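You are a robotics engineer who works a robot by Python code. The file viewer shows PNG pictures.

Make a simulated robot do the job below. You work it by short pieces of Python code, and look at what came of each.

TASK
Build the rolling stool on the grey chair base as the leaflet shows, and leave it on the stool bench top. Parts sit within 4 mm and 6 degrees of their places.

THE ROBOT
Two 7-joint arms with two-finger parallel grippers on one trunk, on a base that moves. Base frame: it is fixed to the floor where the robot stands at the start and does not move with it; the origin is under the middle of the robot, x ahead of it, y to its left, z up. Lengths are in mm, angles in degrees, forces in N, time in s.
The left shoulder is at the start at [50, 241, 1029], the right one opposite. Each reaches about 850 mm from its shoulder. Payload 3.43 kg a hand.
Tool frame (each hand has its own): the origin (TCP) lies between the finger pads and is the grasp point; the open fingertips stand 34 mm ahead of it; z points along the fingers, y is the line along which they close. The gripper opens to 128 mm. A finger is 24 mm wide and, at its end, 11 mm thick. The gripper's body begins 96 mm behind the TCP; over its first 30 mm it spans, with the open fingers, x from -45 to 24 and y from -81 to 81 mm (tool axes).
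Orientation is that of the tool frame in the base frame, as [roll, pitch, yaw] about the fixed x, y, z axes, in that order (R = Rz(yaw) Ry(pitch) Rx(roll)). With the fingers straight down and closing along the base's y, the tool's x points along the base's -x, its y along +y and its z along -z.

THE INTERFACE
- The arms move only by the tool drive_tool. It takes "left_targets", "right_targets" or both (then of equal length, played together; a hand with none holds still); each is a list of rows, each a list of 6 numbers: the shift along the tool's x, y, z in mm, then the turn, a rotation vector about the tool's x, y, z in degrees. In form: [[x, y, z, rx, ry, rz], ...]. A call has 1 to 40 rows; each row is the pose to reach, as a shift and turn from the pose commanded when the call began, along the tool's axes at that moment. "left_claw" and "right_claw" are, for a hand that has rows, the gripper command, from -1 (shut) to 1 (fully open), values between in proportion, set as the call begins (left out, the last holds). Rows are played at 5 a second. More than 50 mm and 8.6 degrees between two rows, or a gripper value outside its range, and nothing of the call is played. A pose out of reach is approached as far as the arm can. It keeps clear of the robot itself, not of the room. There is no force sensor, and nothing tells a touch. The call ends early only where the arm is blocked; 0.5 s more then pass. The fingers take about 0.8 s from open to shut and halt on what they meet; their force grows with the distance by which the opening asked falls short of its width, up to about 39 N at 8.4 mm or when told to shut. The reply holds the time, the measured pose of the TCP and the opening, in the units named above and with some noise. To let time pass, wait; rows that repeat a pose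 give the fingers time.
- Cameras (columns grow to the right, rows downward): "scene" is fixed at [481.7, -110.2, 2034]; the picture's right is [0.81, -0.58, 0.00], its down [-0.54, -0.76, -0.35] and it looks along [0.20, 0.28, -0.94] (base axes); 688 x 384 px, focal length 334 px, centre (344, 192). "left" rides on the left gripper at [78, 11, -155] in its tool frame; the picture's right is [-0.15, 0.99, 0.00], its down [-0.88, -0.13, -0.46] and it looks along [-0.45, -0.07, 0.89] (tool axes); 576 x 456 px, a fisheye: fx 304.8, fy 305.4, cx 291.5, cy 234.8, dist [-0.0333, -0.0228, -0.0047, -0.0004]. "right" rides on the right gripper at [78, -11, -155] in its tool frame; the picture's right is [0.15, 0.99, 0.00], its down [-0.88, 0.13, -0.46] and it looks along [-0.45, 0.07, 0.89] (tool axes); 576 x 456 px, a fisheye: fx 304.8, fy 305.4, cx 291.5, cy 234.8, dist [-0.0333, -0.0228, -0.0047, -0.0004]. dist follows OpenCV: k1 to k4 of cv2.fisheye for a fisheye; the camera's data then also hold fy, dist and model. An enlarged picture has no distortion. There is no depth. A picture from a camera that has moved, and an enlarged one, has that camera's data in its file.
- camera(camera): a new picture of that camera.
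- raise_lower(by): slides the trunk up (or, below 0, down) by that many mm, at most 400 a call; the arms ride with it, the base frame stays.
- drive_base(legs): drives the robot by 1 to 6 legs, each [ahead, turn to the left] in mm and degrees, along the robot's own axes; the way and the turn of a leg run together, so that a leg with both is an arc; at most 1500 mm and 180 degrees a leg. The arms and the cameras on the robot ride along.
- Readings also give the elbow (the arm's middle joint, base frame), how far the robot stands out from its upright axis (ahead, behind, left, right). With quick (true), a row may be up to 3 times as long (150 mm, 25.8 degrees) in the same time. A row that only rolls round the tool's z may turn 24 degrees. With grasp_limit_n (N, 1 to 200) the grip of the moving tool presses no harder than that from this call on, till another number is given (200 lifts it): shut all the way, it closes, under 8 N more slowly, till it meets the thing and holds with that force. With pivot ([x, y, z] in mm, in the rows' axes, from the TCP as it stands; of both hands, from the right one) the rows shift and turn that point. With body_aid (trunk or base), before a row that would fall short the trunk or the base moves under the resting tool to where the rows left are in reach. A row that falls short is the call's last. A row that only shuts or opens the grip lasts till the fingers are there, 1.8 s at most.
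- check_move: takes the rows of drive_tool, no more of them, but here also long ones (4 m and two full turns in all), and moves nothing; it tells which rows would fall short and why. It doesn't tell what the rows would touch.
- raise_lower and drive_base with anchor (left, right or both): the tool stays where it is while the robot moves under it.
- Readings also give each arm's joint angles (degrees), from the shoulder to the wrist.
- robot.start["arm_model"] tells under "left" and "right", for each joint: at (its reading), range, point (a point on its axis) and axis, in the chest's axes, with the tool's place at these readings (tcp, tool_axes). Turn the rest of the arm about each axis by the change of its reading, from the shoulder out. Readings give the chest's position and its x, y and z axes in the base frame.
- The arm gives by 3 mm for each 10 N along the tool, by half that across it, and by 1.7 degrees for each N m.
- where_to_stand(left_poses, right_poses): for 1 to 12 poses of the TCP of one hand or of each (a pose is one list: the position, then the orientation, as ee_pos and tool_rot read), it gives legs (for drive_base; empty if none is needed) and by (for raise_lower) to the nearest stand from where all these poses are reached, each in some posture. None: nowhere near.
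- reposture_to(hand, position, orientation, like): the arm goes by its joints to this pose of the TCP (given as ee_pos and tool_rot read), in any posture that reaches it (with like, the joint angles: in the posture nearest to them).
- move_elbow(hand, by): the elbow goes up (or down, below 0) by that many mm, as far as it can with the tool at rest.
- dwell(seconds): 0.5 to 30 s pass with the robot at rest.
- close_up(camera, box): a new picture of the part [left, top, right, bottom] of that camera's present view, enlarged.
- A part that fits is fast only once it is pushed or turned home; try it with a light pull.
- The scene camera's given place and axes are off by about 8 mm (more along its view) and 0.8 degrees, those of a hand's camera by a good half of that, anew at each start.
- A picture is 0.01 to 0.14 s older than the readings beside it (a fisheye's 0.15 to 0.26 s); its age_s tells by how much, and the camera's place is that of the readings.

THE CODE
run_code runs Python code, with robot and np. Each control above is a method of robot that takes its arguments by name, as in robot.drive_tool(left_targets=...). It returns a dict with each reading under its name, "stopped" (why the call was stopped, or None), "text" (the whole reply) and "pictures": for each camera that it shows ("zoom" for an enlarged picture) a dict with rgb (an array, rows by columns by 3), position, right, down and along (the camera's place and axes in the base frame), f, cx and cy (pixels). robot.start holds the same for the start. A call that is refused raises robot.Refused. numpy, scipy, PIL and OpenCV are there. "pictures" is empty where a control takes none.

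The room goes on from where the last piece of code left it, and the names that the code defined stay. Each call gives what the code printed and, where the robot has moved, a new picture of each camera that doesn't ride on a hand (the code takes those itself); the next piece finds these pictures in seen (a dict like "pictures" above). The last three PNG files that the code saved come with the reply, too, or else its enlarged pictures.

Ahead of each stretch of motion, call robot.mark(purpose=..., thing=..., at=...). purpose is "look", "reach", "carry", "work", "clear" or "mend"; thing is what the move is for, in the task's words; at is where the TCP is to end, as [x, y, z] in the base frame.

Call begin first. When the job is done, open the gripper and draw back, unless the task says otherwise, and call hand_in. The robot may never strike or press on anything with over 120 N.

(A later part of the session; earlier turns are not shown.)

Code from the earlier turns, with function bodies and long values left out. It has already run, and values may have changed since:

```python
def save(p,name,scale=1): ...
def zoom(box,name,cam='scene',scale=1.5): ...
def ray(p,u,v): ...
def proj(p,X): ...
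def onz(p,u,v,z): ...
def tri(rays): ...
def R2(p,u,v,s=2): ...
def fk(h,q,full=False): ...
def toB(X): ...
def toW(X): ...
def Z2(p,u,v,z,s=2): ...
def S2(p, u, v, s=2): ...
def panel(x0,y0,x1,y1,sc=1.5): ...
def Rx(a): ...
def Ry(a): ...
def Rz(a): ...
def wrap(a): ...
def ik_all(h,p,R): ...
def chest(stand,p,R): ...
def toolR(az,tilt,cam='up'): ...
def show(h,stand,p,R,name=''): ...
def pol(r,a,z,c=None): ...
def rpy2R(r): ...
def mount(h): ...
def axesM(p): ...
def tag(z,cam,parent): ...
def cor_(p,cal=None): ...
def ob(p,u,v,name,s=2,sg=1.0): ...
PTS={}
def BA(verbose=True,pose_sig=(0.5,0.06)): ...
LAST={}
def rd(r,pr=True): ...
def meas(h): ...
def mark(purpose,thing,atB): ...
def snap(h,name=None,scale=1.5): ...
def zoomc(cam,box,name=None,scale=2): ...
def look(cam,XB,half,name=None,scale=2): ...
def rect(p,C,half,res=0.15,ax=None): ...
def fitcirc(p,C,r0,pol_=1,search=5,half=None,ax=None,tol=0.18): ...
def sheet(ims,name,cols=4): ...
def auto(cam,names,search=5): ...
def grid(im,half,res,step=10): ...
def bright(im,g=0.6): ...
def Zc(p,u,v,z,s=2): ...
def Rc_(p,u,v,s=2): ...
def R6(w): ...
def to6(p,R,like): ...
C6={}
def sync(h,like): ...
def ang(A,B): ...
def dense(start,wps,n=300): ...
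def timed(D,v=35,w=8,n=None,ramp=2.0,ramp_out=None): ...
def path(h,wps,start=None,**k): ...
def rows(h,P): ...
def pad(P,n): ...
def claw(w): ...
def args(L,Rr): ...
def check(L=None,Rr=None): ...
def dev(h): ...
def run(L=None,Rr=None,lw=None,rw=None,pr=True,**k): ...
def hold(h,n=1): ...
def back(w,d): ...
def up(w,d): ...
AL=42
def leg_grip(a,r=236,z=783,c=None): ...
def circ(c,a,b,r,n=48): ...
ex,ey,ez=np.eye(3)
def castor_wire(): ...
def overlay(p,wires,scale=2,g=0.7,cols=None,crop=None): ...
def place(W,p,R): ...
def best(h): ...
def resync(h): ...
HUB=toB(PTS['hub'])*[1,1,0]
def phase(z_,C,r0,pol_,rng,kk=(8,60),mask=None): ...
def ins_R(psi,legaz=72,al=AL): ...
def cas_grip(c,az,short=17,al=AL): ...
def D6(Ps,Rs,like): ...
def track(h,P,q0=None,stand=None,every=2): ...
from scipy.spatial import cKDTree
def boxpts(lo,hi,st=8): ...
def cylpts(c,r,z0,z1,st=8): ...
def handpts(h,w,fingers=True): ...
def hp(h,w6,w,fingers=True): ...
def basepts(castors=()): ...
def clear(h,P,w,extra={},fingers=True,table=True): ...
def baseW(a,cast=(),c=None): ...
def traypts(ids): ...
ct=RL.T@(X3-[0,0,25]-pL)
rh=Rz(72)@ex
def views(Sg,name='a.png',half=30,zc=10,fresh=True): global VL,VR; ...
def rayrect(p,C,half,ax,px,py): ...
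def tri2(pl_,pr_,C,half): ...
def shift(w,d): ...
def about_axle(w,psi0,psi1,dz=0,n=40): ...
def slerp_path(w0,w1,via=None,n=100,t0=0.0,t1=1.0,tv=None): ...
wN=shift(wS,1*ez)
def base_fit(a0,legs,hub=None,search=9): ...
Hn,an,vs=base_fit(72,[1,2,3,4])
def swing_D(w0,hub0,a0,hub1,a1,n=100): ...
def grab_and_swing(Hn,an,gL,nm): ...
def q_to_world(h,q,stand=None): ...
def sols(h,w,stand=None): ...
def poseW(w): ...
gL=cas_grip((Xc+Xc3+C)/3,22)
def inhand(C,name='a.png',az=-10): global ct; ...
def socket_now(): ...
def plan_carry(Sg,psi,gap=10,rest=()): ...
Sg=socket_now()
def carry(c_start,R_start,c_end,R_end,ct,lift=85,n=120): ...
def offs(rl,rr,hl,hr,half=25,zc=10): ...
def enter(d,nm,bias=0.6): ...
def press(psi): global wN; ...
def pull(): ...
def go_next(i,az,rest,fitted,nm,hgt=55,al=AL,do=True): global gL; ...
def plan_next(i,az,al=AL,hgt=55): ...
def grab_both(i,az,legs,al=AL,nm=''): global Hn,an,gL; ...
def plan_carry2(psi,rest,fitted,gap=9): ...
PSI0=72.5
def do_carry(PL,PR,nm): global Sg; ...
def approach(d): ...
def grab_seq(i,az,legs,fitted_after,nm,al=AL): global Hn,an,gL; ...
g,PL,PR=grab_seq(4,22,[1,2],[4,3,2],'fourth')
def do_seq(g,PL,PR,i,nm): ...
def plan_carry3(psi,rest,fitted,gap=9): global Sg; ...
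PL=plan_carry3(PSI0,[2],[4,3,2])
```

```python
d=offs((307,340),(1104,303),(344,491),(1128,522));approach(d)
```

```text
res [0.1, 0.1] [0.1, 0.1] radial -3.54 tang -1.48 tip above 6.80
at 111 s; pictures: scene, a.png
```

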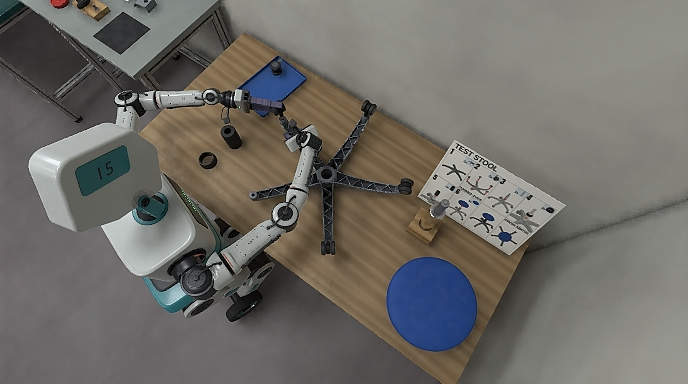

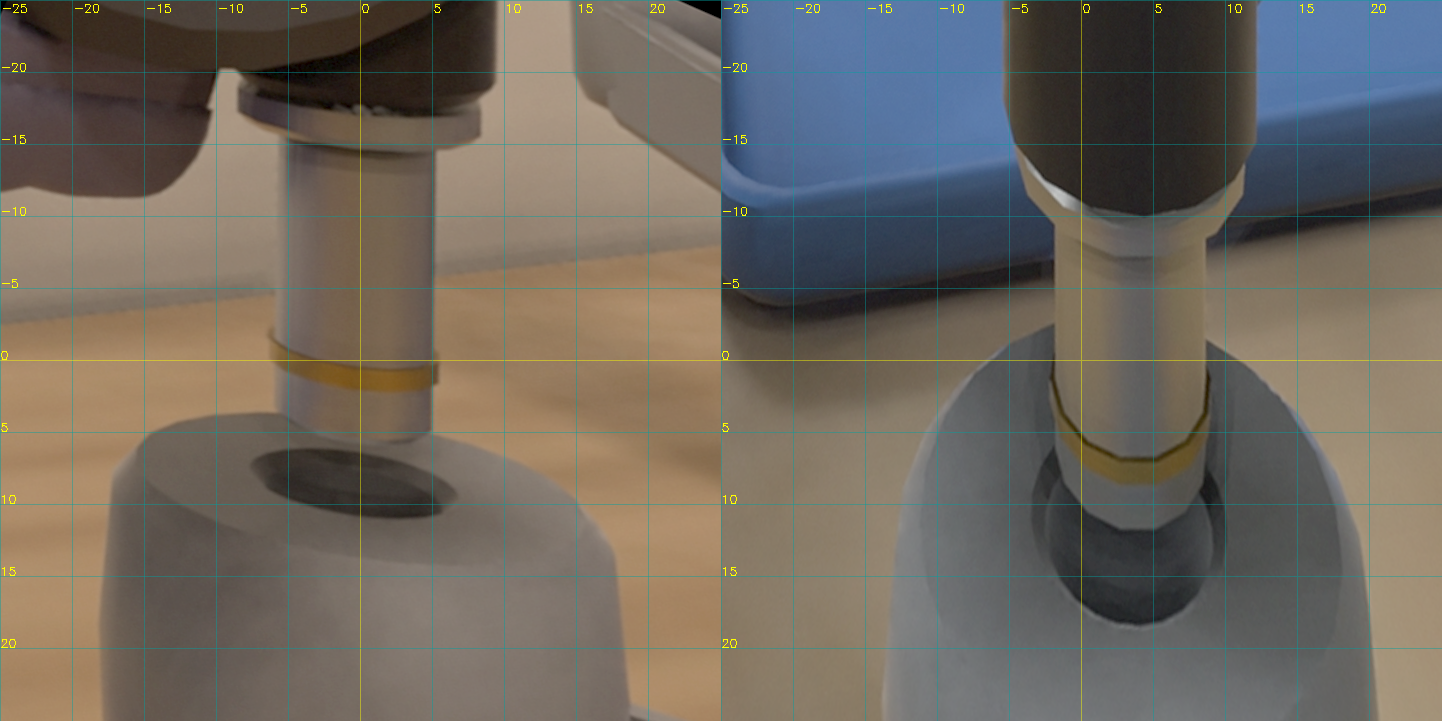

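```python
d=offs((354,361),(1130,392),(354,483),(1128,522));enter(d,'fourth',bias=0.4)
```

```text
res [0.0, 0.0] [0.1, 0.1] radial -0.07 tang 0.09 tip above 4.11
t 113.1 chest z 1031.2
   left [898.3 416.2 873.2] dev [ 1.2  0.1 -0.1] [-0.1 -0.   0. ] w 49.0 q [49, 65, -59, 102, -54, 14, -158] elb [561. 822. 945.]
   right [882.9 324.4 782.3] dev [-0.5 -1.1 -0.7] [ 0.3 -0.5  0.4] w 37.8 q [80, 0, -85, 40, 119, -58, 118] elb [551.  62. 977.]
at 113 s; pictures: scene, a.png
```

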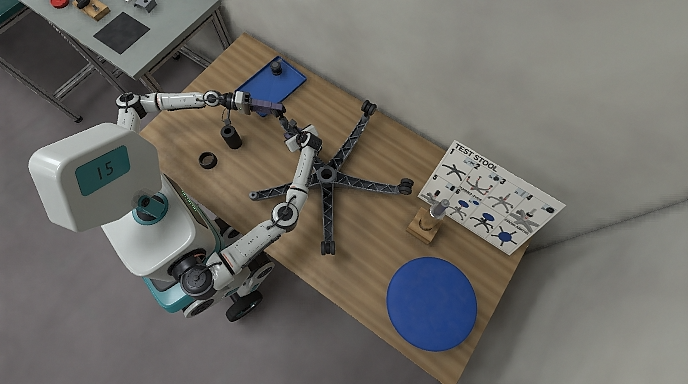

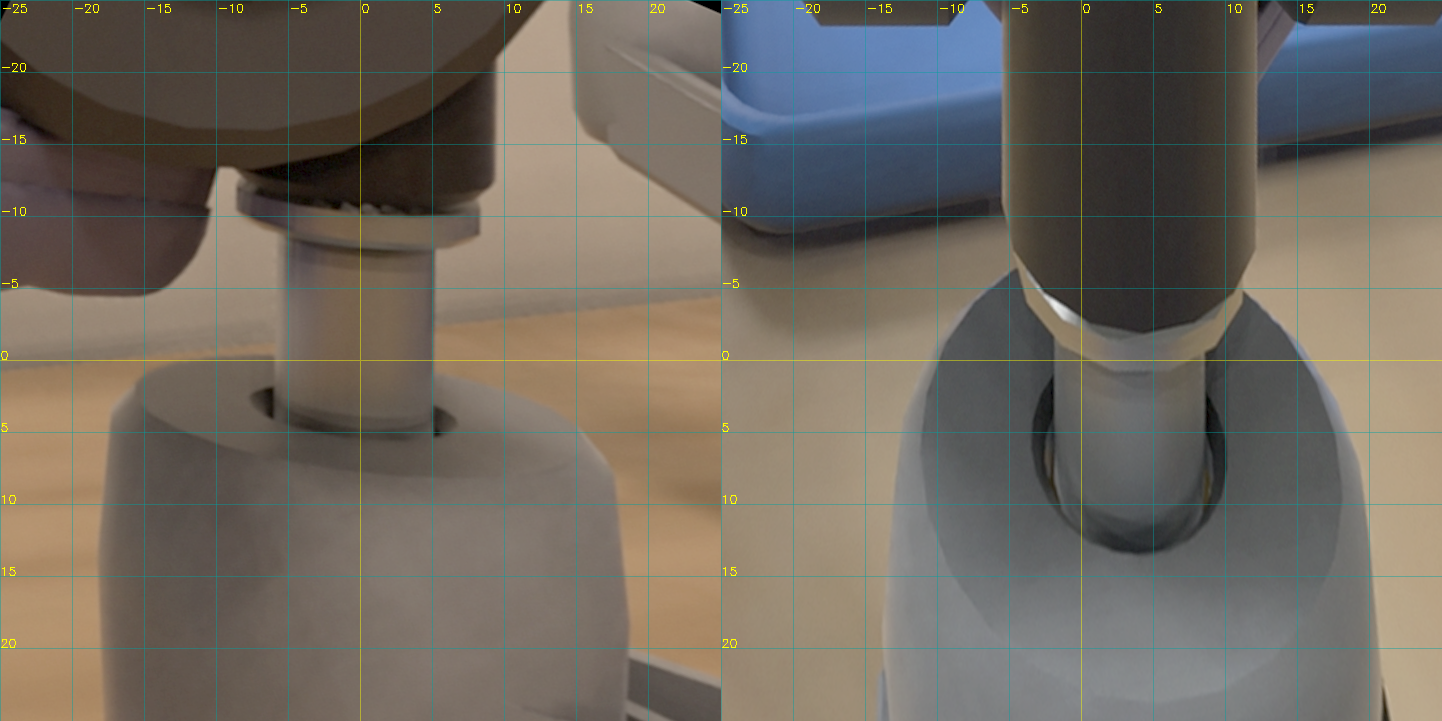

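```python
press(PSI0);pull()
go_next(2,22,[2],[0,4,3,2],'fifth',do=False)
```

```text
t 115.7 chest z 1029.5
   left [897.9 413.4 859.5] dev [1.8 0.4 7. ] [-0.4  0.   0.3] w 49.0 q [82, 66, -91, 108, -112, 21, -107] elb [ 587.  815. 1008.]
   right [883.8 323.7 778.5] dev [ 0.4 -1.9 -4.5] [-0.6 -0.   0.3] w 37.8 q [81, 0, -88, 39, 121, -57, 118] elb [553.  64. 982.]
t 117.0 chest z 1029.5
   left [898.2 411.8 867.8] dev [ 2.  -1.2 -2.7] [ 0.  -0.   0.3] w 49.0 q [83, 66, -91, 108, -111, 23, -108] elb [ 592.  816. 1011.]
   right [884.  322.3 784.7] dev [ 0.6 -3.2  1.7] [ 0.7 -0.3  0.2] w 37.8 q [81, 1, -88, 40, 122, -57, 118] elb [550.  57. 980.]
left {'sleeve': (78, 0), 'ring': (217, 0), 'lift': (750, 0), 'base': (46, 0), 'tray': (22, 20), 'bench': (73, 20)}
right {'sleeve': (190, 3), 'ring': (266, 15), 'lift': (376, 9), 'base': (13, 0), 'bench': (75, 0)}
left {'sleeve': (198, 4), 'ring': (347, 4), 'lift': (793, 4), 'base': (100, 2), 'bench': (7, 4)}
every row is in reach
at 117 s; pictures: scene, a.png, b.png
```

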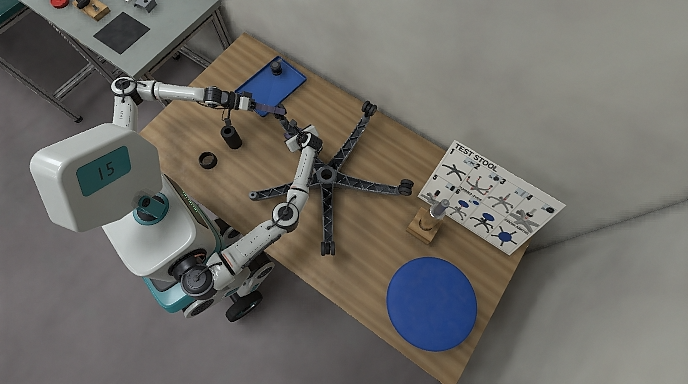

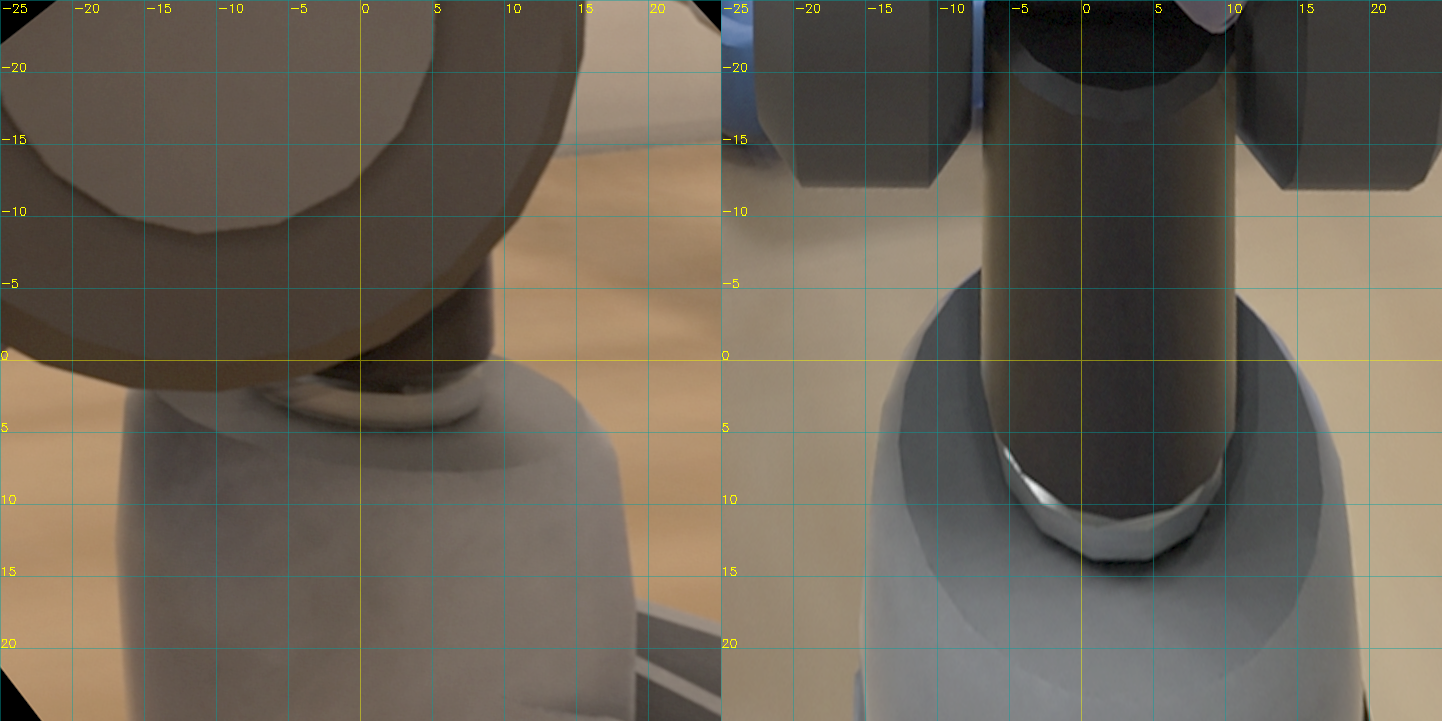

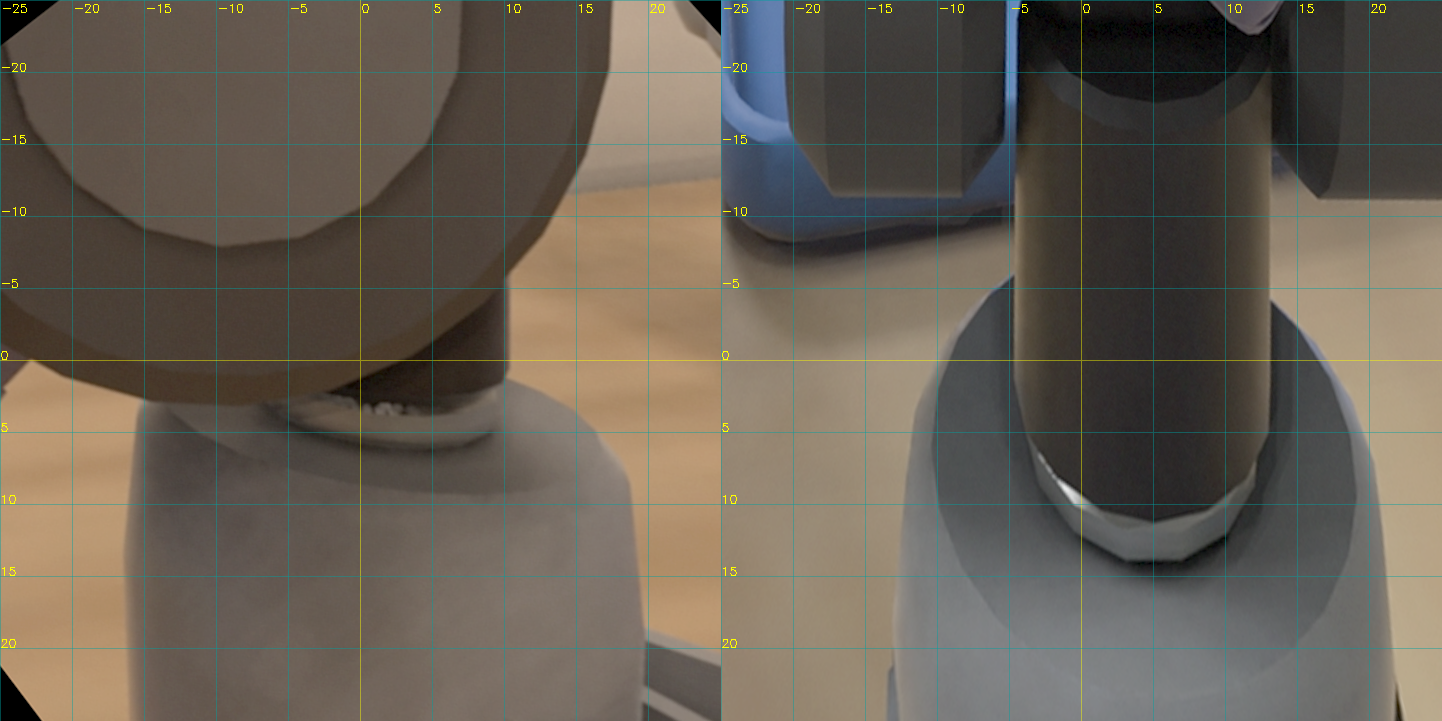

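```python
go_next(2,22,[2],[0,4,3,2],'fifth')
C=pol(297.5,144,822.8);z_=look('right',C,32);Xc,r,e,vis=fitcirc(z_,C,5.75,1,9);print('right cam',Xc-C,r,e)
z_=look('scene',C,36);Xs,r,e,vis=fitcirc(z_,C,5.75,1,9);print('scene',Xs-C,r,e)
C=HUB+[0,0,781.8];z_=look('scene',C,50,'c.png',1);Xh,r,e,vis=fitcirc(z_,C,23.4,1,7);print('hub',Xh-C,r,e)
```

```text
left {'sleeve': (78, 0), 'ring': (217, 0), 'lift': (750, 0), 'base': (46, 0), 'tray': (22, 20), 'bench': (73, 20)}
right {'sleeve': (190, 3), 'ring': (266, 15), 'lift': (376, 9), 'base': (13, 0), 'bench': (75, 0)}
left {'sleeve': (198, 4), 'ring': (347, 4), 'lift': (793, 4), 'base': (100, 2), 'bench': (7, 4)}
every row is in reach
t 124.3 chest z 1026.4
   left [1111.8  614.3  827.6] dev [ 2.  -0.2  0.8] [-0.  -0.1  0.2] w 64.0 q [82, 31, -74, 40, -135, 64, 52] elb [679. 652. 992.]
   right [657.3 213.2 829.3] dev [0.6 0.5 0.3] [ 0.2 -0.  -0.1] w 59.5 q [84, 17, -85, 63, 126, -106, 74] elb [525. -26. 998.]
right cam [  0.5 -10.8   0. ] 5.730169335988983 0.022554693681626506
scene [ 1.1 -8.6  0. ] 5.728435601547215 0.05478725298051722
hub [ 5.8 -2.5  0. ] 23.301644523684693 0.060680311434910546
at 124 s; pictures: scene, a.png, b.png, c.png
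```

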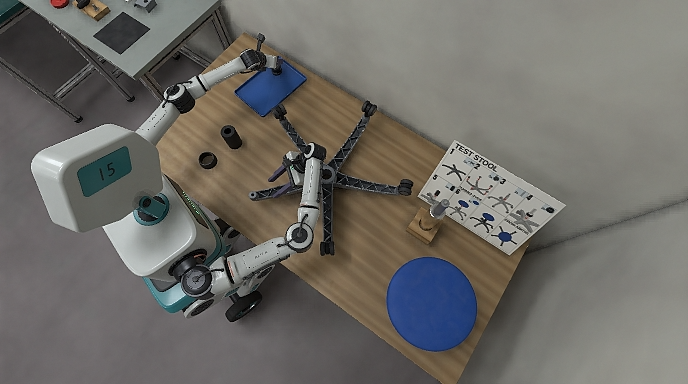

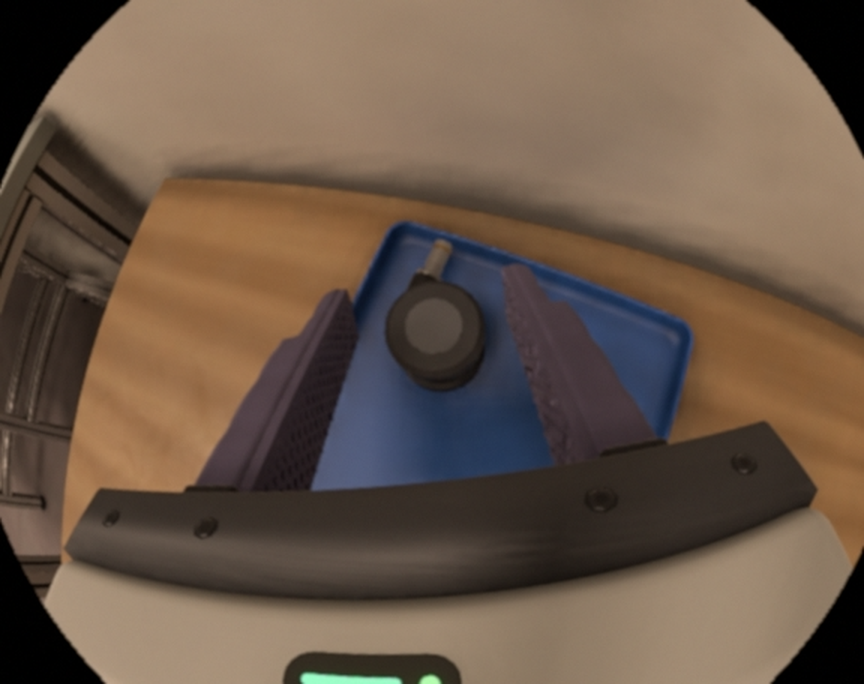

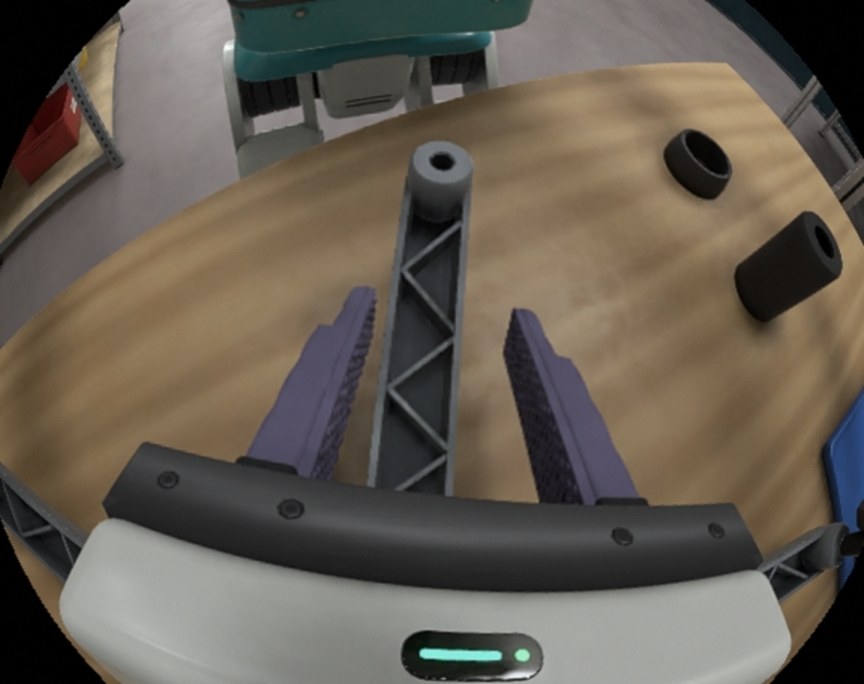

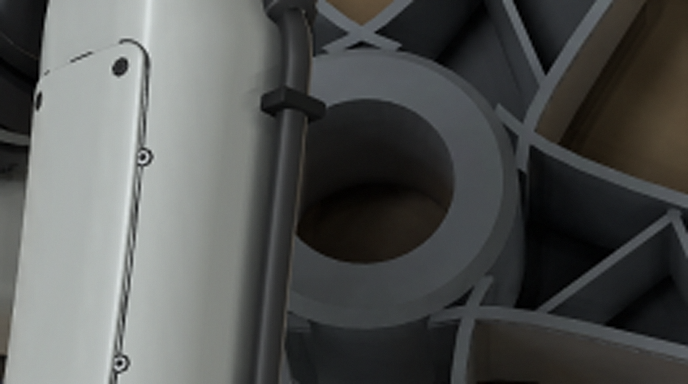

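```python
Hn=Xh*[1,1,0];Sm=(Xc+Xs)/2;an=np.degrees(np.arctan2(*(Sm-Hn)[1::-1]))-72;print(Hn,an,np.linalg.norm((Sm-Hn)[:2]))
C=toB(PTS['c2']);z_=look('left',C,40);Xk,r,e,vis=fitcirc(z_,C,13.75,-1,5);print('left cam',Xk-C,round(r,2),round(e,2))
resync('left');resync('right')
gL=cas_grip((Xk+C)/2,22,short=17.5);g=leg_grip(an+72,c=Hn)
PL=path('left',[up(back(gL,6),30),gL],v=25);PR=path('right',[g],n=len(PL))
t=check(PL,PR)['text'];assert 'every row' in t
mark('reach','fifth castor and the last leg',gL[:3])
run(PL,PR,pr=False);run(hold('left'),hold('right'),lw=0,rw=0)
inhand(C)
PL,PR=plan_carry2(PSI0,[],[1,2,3,4])
```

```text
[816.2  98.6   0. ] 73.68961147346562 297.39468148690344
left cam [2.2 2.5 0. ] 13.76 0.07
every row is in reach
t 127.0 chest z 1027.5
   left [1119.8  618.3  758.6] dev [-0.1 -1.1 -2.4] [ 0.  -0.1  0. ] w 48.6 q [78, 25, -75, 27, -135, 53, 50] elb [680. 622. 970.]
   right [620.5 229.8 783. ] dev [-0.8 -1.8  0. ] [-0.2  0.1  0. ] w 37.7 q [79, 19, -88, 73, 124, -99, 75] elb [516. -35. 974.]
cap [ 1.  -1.4  0. ] r 13.71 0.04 centre in tool [ 1.2  0.  16.1]
left {'sleeve': (42, 24), 'ring': (155, 24), 'lift': (675, 24), 'bench': (16, 0)}
base gap 22.0 hands 85.0 25 13
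every row is in reach
at 127 s; pictures: scene, a.png
```

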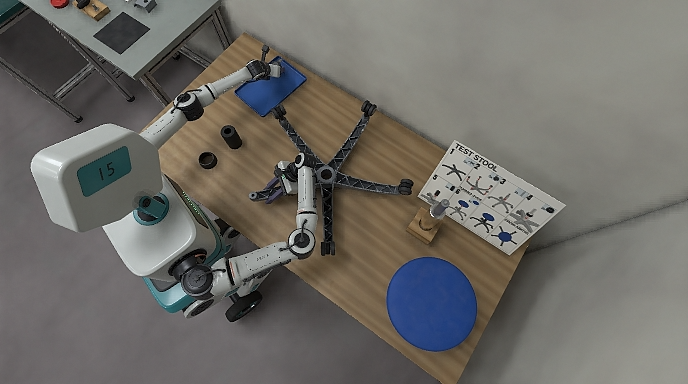

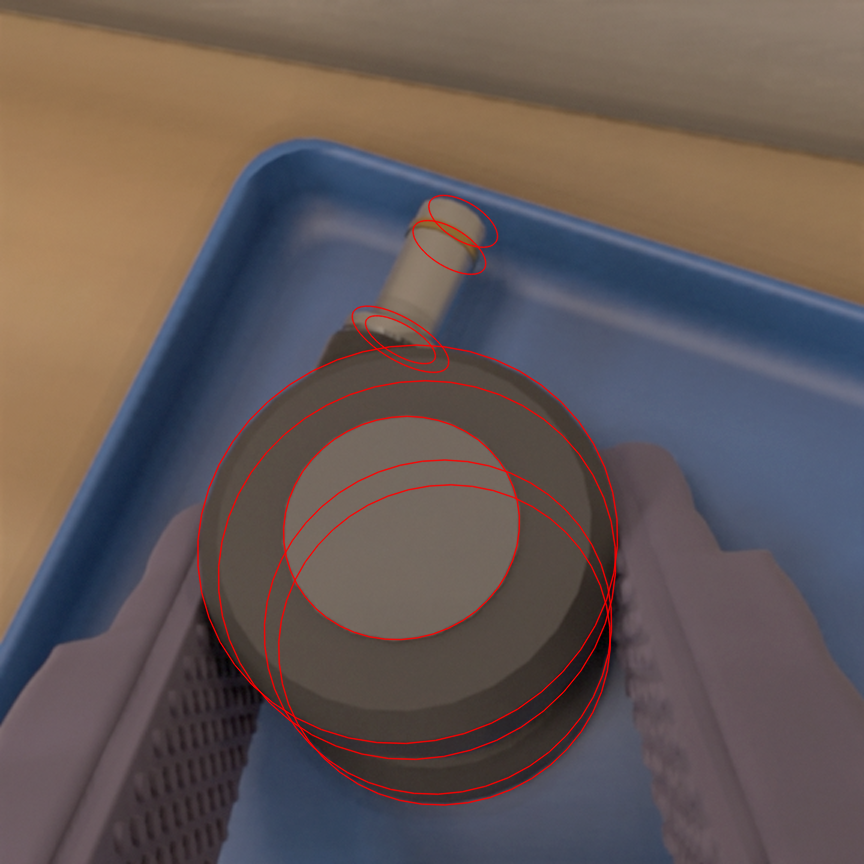

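```python
do_carry(pad(PL,len(PL)+1),PR,'fifth')
```

```text
t 132.4 chest z 1031.8
   left [901.3 417.3 890.1] dev [-0.1  0.2  0.8] [-0.1  0.3 -0.1] w 48.6 q [53, 66, -61, 102, -56, 14, -153] elb [565. 821. 953.]
   right [882.4 323.  781.4] dev [-1.1 -2.5 -1.6] [-0.2  0.1 -0.1] w 37.7 q [80, 1, -86, 40, 118, -57, 120] elb [547.  56. 980.]
at 132 s; pictures: scene, a.png
```

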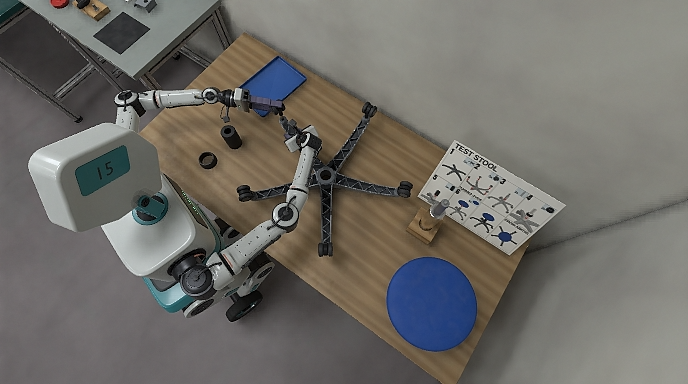

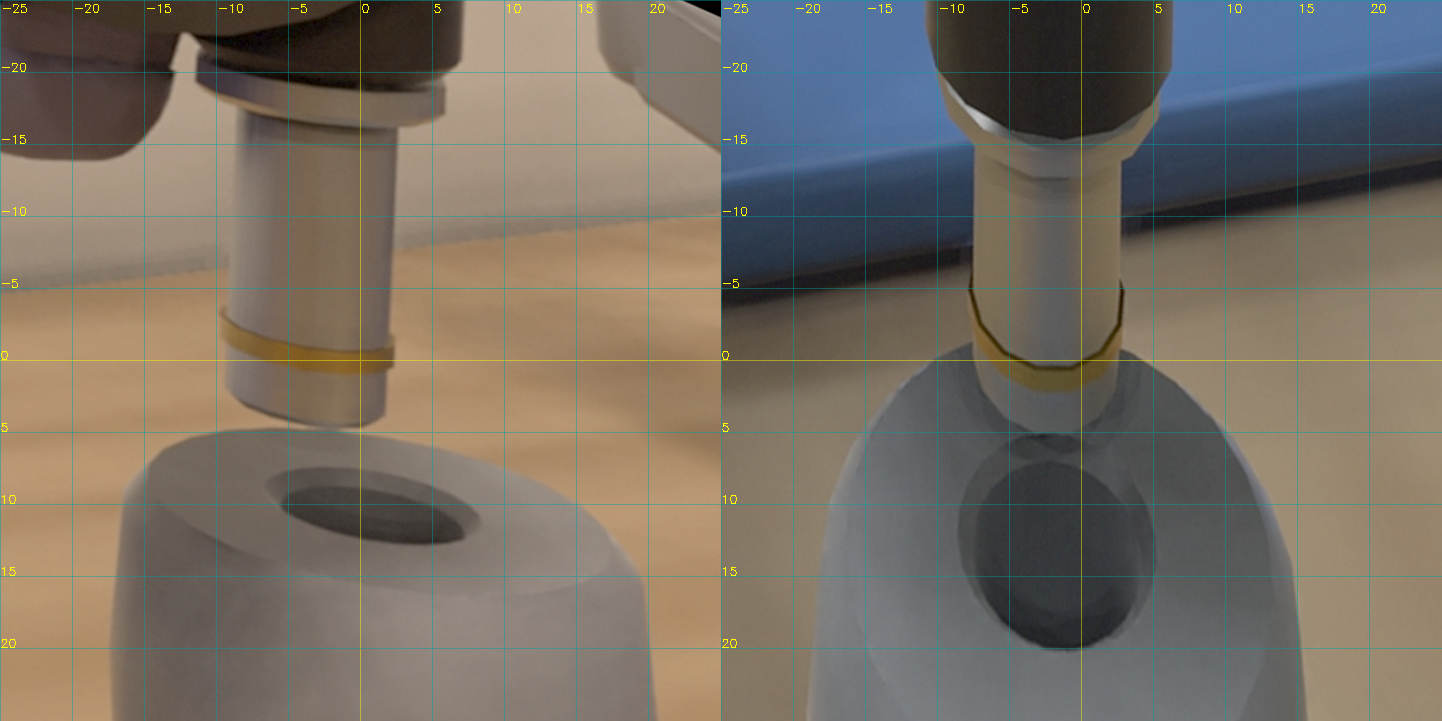

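```python
d=offs((307,342),(1046,305),(373,505),(1057,543))
wr=about_axle(C6['left'],PSI0,PSI0+2.5,n=2)[-1];d2=d+2.1*rh-0.87*ez
run(pad(path('left',[shift(wr,d2+3.5*ez+0.6*rh)],n=2),4),pr=False);views(Sg,half=25,zc=10)
```

```text
res [0.8, 0.8] [1.0, 1.0] radial -4.87 tang -0.37 tip above 6.85
at 133 s; pictures: scene, a.png
```

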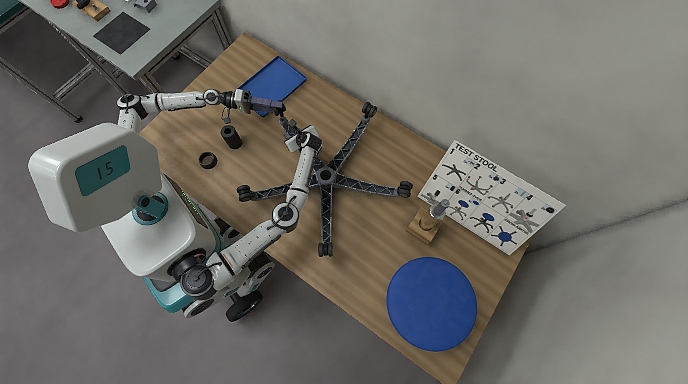

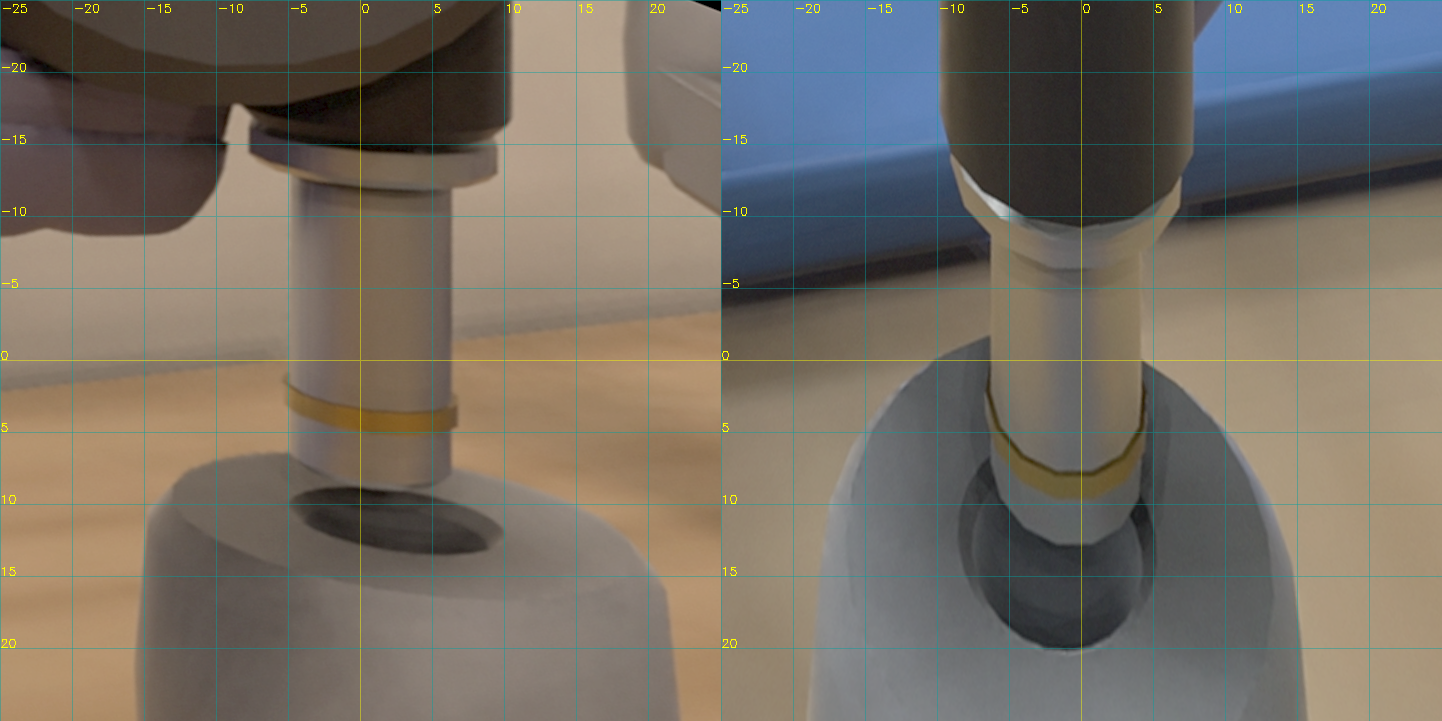

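```python
d=offs((371,402),(1066,408),(396,521),(1057,543));enter(d,'fifth',bias=0.5)
```

```text
res [0.2, 0.2] [0.1, 0.1] radial -1.32 tang 0.77 tip above 3.31
t 135.0 chest z 1029.0
   left [898.  414.4 872.7] dev [-2.1 -0.1 -0.1] [-0.3 -0.   0. ] w 48.6 q [44, 64, -53, 101, -54, 15, -158] elb [559. 822. 928.]
   right [882.2 322.6 781.4] dev [-1.2 -2.9 -1.6] [-0.3  0.  -0.2] w 37.7 q [80, 1, -86, 41, 118, -58, 120] elb [552.  58. 979.]
at 135 s; pictures: scene, a.png
```

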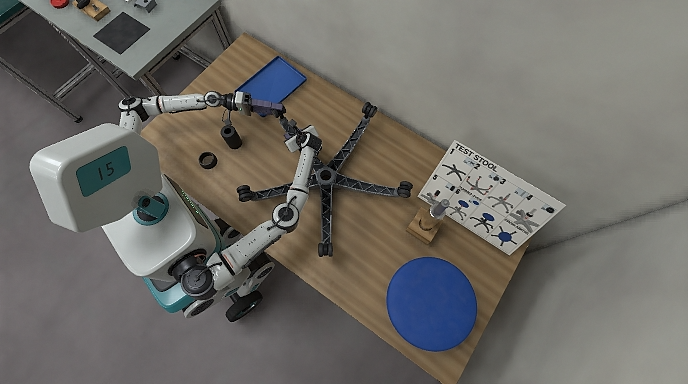

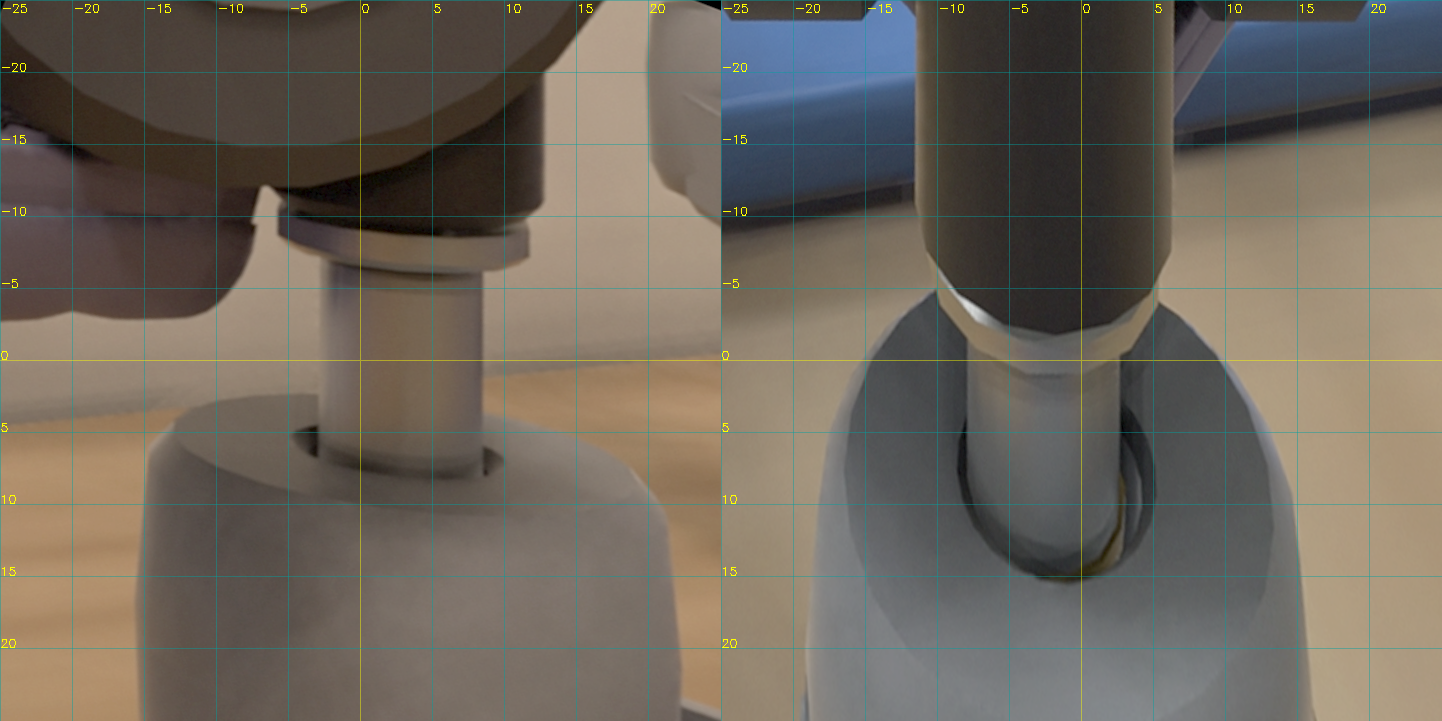

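```python
press(PSI0+2.5);pull()
```

```text
t 137.9 chest z 1029.0
   left [898.7 414.8 859.6] dev [-0.3  3.6  7. ] [-0.4 -0.3  0.1] w 48.7 q [72, 66, -80, 107, -111, 24, -112] elb [585. 814. 991.]
   right [884.1 324.6 778.2] dev [ 0.7 -0.9 -4.8] [-0.7  0.1 -0.3] w 37.7 q [80, 0, -86, 40, 118, -58, 120] elb [551.  59. 978.]
t 139.2 chest z 1029.0
   left [898.  410.6 867.8] dev [-1.1 -0.6 -2.8] [ 0.1 -0.3  0. ] w 48.7 q [73, 65, -79, 108, -111, 26, -111] elb [589. 815. 990.]
   right [882.2 322.4 784.6] dev [-1.2 -3.1  1.6] [ 0.2  0.  -0.1] w 37.7 q [80, 1, -85, 41, 118, -57, 120] elb [551.  55. 976.]
at 139 s; pictures: scene, a.png, b.png
```

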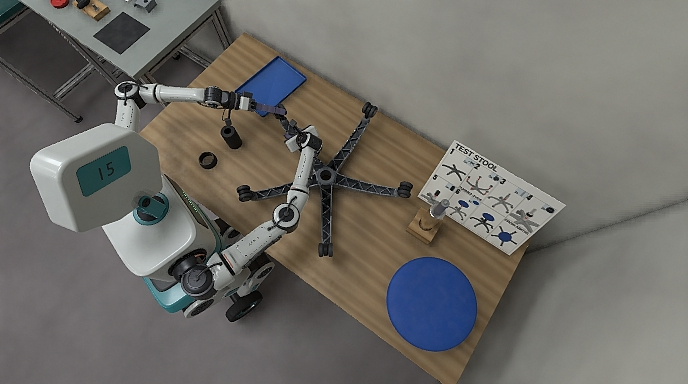

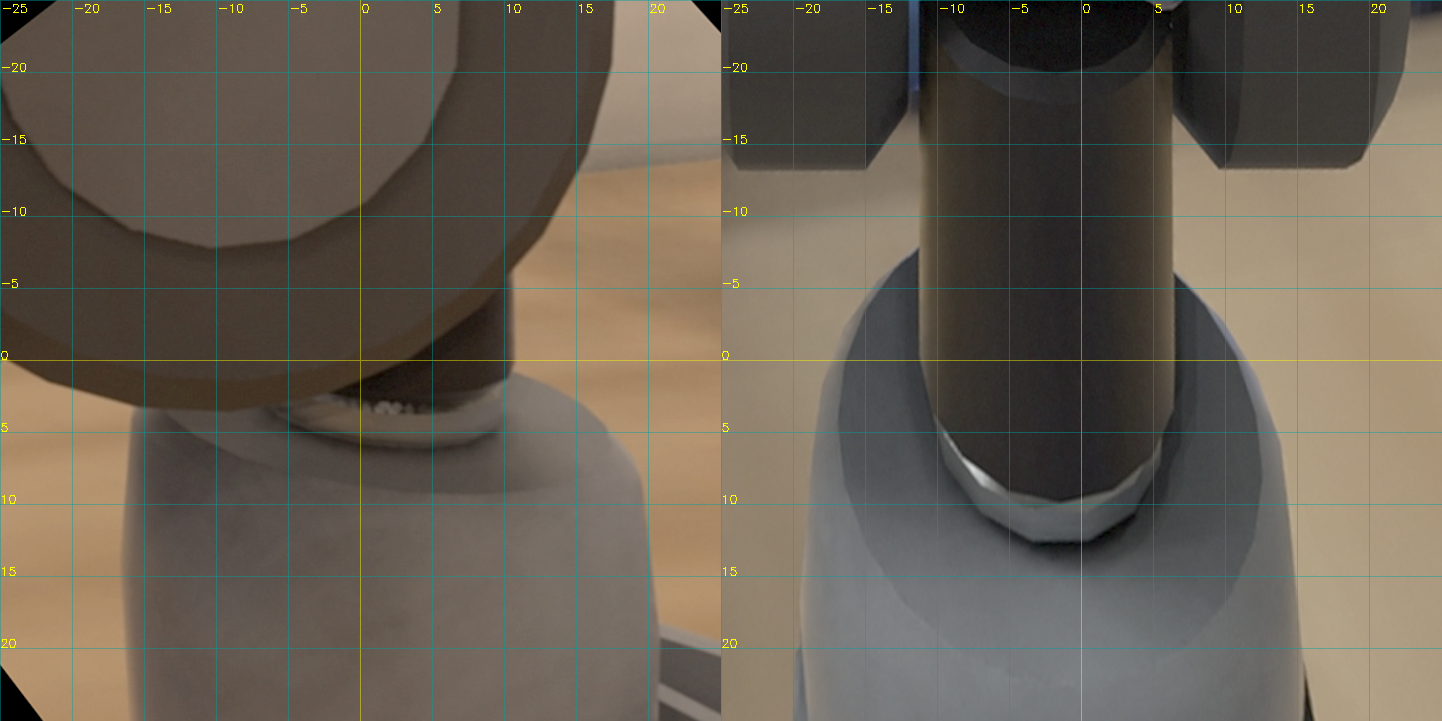

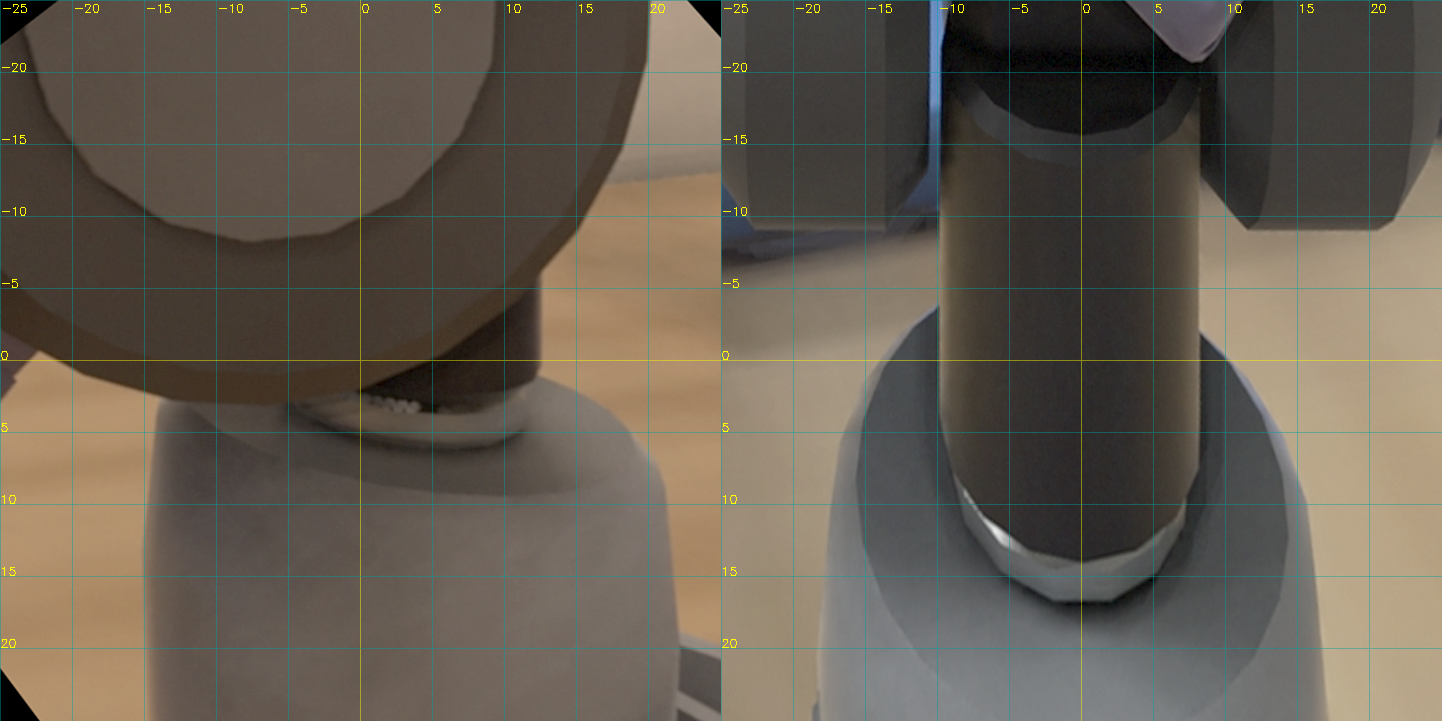

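```python
for zc_ in (1180,1229):
    st=(268.5,367.5,-15.3,zc_);print('trunk',zc_)
    w=np.r_[pol(262,216,786),36,87,0];show('right',st,w[:3],R6(w),'start')
    w=np.r_[pol(262,210,815,[805,100]),30,80,180];show('right',st,w[:3],R6(w),'end')
    for p in [(600,0),(650,0),(700,0),(750,0),(650,-80),(700,-80),(700,80)]:
        w=np.r_[p,1290,36,0,0];show('right',st,w[:3],R6(w),f'top {p}')
```

```text
trunk 1180
start | psi -27..162 best 45 m42 [-9, 27, 15, 72, 122, -73, 72] | psi -27..162 best 69 m52 [-11, 41, -4, 72, -34, 63, -118]
end | psi -27..132 best 42 m44 [-21, 21, 23, 96, 109, -64, -92] | psi -27..147 best 111 m48 [-17, 70, -30, 96, 17, 38, 30]
top (600, 0) | psi 105..135 best 126 m10 [160, 31, -137, 76, 142, -105, 156] | psi 105..135 best 126 m10 [160, 31, -137, 76, -38, 105, -24]
top (650, 0) | psi 108..141 best 132 m9 [152, 23, -138, 63, 144, -106, 151] | psi 108..141 best 132 m9 [152, 23, -138, 63, -36, 106, -29]
top (700, 0) | psi 117..144 best 138 m7 [144, 15, -140, 45, 146, -108, 145] | psi 117..144 best 138 m7 [144, 15, -140, 45, -34, 108, -35]
top (750, 0) NONE far
top (650, -80) | psi 111..132 best 126 m5 [148, 27, -140, 53, 137, -110, 140] | psi 111..132 best 126 m5 [148, 27, -140, 53, -43, 110, -40]
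top (700, -80) | psi 132..138 best 138 m1 [138, 16, -146, 29, 143, -114, 131] | psi 132..138 best 138 m1 [138, 16, -146, 29, -37, 114, -49]
top (700, 80) | psi 111..153 best 141 m9 [146, 10, -135, 52, 149, -106, 155] | psi 111..153 best 141 m9 [146, 10, -135, 52, -31, 106, -25]
trunk 1229
start | psi -27..171 best 45 m38 [-3, 26, 11, 57, 124, -77, 62] | psi -27..171 best 69 m46 [-3, 38, -10, 57, -33, 69, -126]
end | psi -27..135 best 48 m46 [-20, 24, 17, 85, 116, -62, -103] | psi -27..159 best 114 m59 [-4, 65, -47, 85, 20, 44, 25]
top (600, 0) | psi 102..132 best 123 m11 [158, 36, -136, 86, 139, -99, 161] | psi 96..132 best 120 m14 [156, 37, -133, 86, -43, 101, -18]
top (650, 0) | psi 96..138 best 123 m13 [148, 31, -131, 74, 136, -101, 159] | psi 96..138 best 123 m14 [148, 31, -131, 74, -44, 101, -21]
top (700, 0) | psi 99..141 best 129 m13 [142, 22, -133, 59, 138, -102, 152] | psi 99..141 best 129 m13 [142, 22, -133, 59, -42, 102, -28]
top (750, 0) | psi 102..144 best 135 m9 [133, 12, -135, 37, 140, -106, 144] | psi 102..144 best 135 m9 [133, 12, -135, 37, -40, 106, -36]
top (650, -80) | psi 96..129 best 120 m11 [147, 34, -135, 65, 132, -104, 146] | psi 96..129 best 120 m11 [147, 34, -135, 65, -48, 104, -34]
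top (700, -80) | psi 99..135 best 126 m10 [138, 25, -136, 48, 134, -105, 140] | psi 99..135 best 126 m10 [138, 25, -136, 48, -46, 105, -40]
top (700, 80) | psi 108..150 best 138 m12 [145, 15, -134, 64, 146, -98, 160] | psi 96..150 best 135 m16 [144, 16, -131, 64, -37, 98, -19]
at 139 s; pictures: none, as the robot has not moved
```

```python
w0=shift(wN,-1*ez);PL=path('left',[up(back(w0,35),4),up(back(w0,70),25)],start=w0)
clear('left',PL[2:],64,{'base':baseW(72,range(5))});clear('left',[up(PL[-1],k) for k in range(0,200,10)],64,{'base':baseW(72,range(5))});clear('right',[up(C6['right'],k) for k in range(30,200,10)],60,{'base':baseW(72,range(5))})
mark('clear','fifth castor',PL[-1][:3])
run(np.array([w0]),pr=False)
run(hold('left'),hold('right'),lw=64,rw=60,pr=False)
run(PL)
mark('reach','chair base, to turn it over',pol(262,216,786))
z0=LAST['chest position'][2]
r=rd(robot.raise_lower(by=195));print(LAST['trunk travel left (down, up)'])
snap('left');snap('right')
for h in C6: C6[h][2]+=195;resync(h)
print(C6)
```

```text
left {'sleeve': (64, 0), 'ring': (166, 0), 'lift': (692, 0), 'base': (8, 0), 'bench': (126, 0)}
left {'sleeve': (87, 0), 'ring': (179, 0), 'lift': (709, 0), 'base': (29, 0), 'bench': (149, 0)}
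right {'sleeve': (179, 1), 'ring': (298, 0), 'lift': (422, 0), 'base': (12, 0), 'bench': (60, 0)}
t 142.2 chest z 1029.0
   left [857.4 459.6 922.6] dev [-2.6  0.4  0.5] [-0.2 -0.2  0. ] w 63.7 q [77, 78, -75, 118, -98, 31, -118] elb [ 536.  854. 1015.]
   right [882.2 323.6 782.2] dev [-1.2 -1.9 -0.8] [-0.2 -0.  -0.3] w 60.0 q [80, 1, -86, 41, 118, -57, 120] elb [551.  59. 978.]
t 145.9 stop the arm was blocked (the scanner: something stands in the trunk's way); the commanded pose is now the measured one stand [270.  364.6] -15.3 chest [ 267.8  368.3 1180.2]
   left [ 858.7  459.1 1069.8] w 63.7 q [76, 78, -75, 118, -98, 30, -118]
   right [882.  324.1 930.3] w 60.0 q [80, 1, -87, 41, 119, -57, 120]
[-349.0, 52.0]
{'left': array([ 859.8,  459.6, 1069.8,  -50.9,   62.6,  125.8]), 'right': array([882.4, 324.4, 930.4,  71.8,  44.8,  -0.1])}
at 146 s; pictures: scene
```

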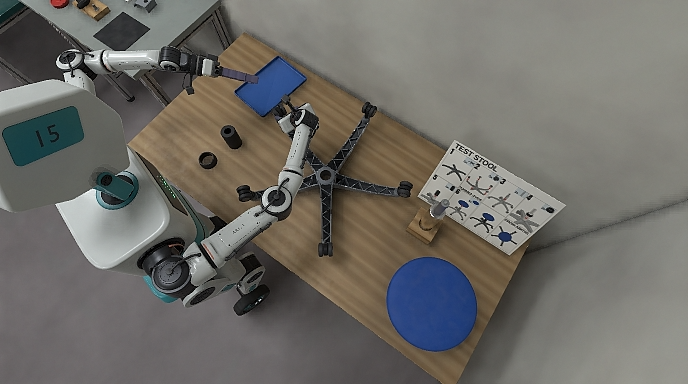

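```python
def moved(w,st0,st1):
    w=np.array(w,float);da=st1[2]-st0[2];w[:3]=Rz(da)@(w[:3]-[st0[0],st0[1],st0[3]])+[st1[0],st1[1],st1[3]];w[3]+=da;return w
S0=(268.5,367.5,-15.3,1179)
def arc(st,L,turn,t=1.):
    a0=np.radians(st[2]);a1=a0+np.radians(turn)*t
    if abs(turn)<1e-6: return (st[0]+L*t*np.cos(a0),st[1]+L*t*np.sin(a0),st[2],st[3])
    R_=L/np.radians(turn);return (st[0]+R_*(np.sin(a1)-np.sin(a0)),st[1]-R_*(np.cos(a1)-np.cos(a0)),np.degrees(a1),st[3])
clear('right',[moved(C6['right'],S0,arc(S0,-30,13,t)) for t in np.linspace(0,1,15)],60,{'base':baseW(72,range(5))})
S1=arc(S0,-30,13);print(S1)
st=(*S1[:3],1229)
w=np.r_[pol(360,216,790),36,87,0];show('right',st,w[:3],R6(w),'pre')
w=np.r_[pol(262,216,786),36,87,0];show('right',st,w[:3],R6(w),'start')
w=np.r_[pol(262,210,815,[805,100]),30,80,180];show('right',st,w[:3],R6(w),'end')
corner=Rz(st[2])@[150,-150,0]+[st[0],st[1],0];print(corner)
for p in [(650,-50),(680,-30),(700,-20),(720,0)]:
    w=np.r_[p,1290,36,0,0];show('right',st,w[:3],R6(w),f'top {p} {np.hypot(*(corner[:2]-p)):.0f}')
```

```text
right {'sleeve': (98, 14), 'ring': (245, 14), 'lift': (436, 0), 'base': (17, 7), 'bench': (178, 0)}
(np.float64(238.91670056803787), np.float64(372.0797367173517), np.float64(-2.3000000000000016), 1179)
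pre | psi 0..177 best 159 m27 [1, 65, -76, 49, -137, -88, 20] | psi 0..177 best 105 m33 [-24, 48, -5, 49, -9, 82, -139]
start | psi -27..177 best 51 m37 [-14, 26, 26, 58, 127, -78, 61] | psi -27..177 best 72 m44 [-17, 36, 9, 58, -33, 71, -127]
end | psi -24..138 best 48 m39 [-26, 16, 34, 86, 115, -66, -104] | psi -24..171 best 144 m57 [-9, 75, -59, 86, 50, 57, 6]
[382.8 216.2   0. ]
top (650, -50) 377 | psi 96..135 best 117 m10 [-19, 137, 31, 75, 132, -103, 153] | psi 96..135 best 117 m10 [-19, 137, 31, 75, -48, 103, -27]
top (680, -30) 386 | psi 96..132 best 114 m9 [-28, 138, 42, 70, 129, -106, 156] | psi 96..132 best 114 m9 [-28, 138, 42, 70, -51, 106, -24]
top (700, -20) 395 | psi 96..129 best 117 m9 [149, 38, -138, 65, 130, -105, 155] | psi 96..129 best 117 m9 [149, 38, -138, 65, -50, 105, -25]
top (720, 0) 401 | psi 96..129 best 120 m10 [145, 34, -136, 61, 131, -105, 155] | psi 96..129 best 120 m10 [145, 34, -136, 61, -49, 105, -25]
at 146 s; pictures: none, as the robot has not moved
```

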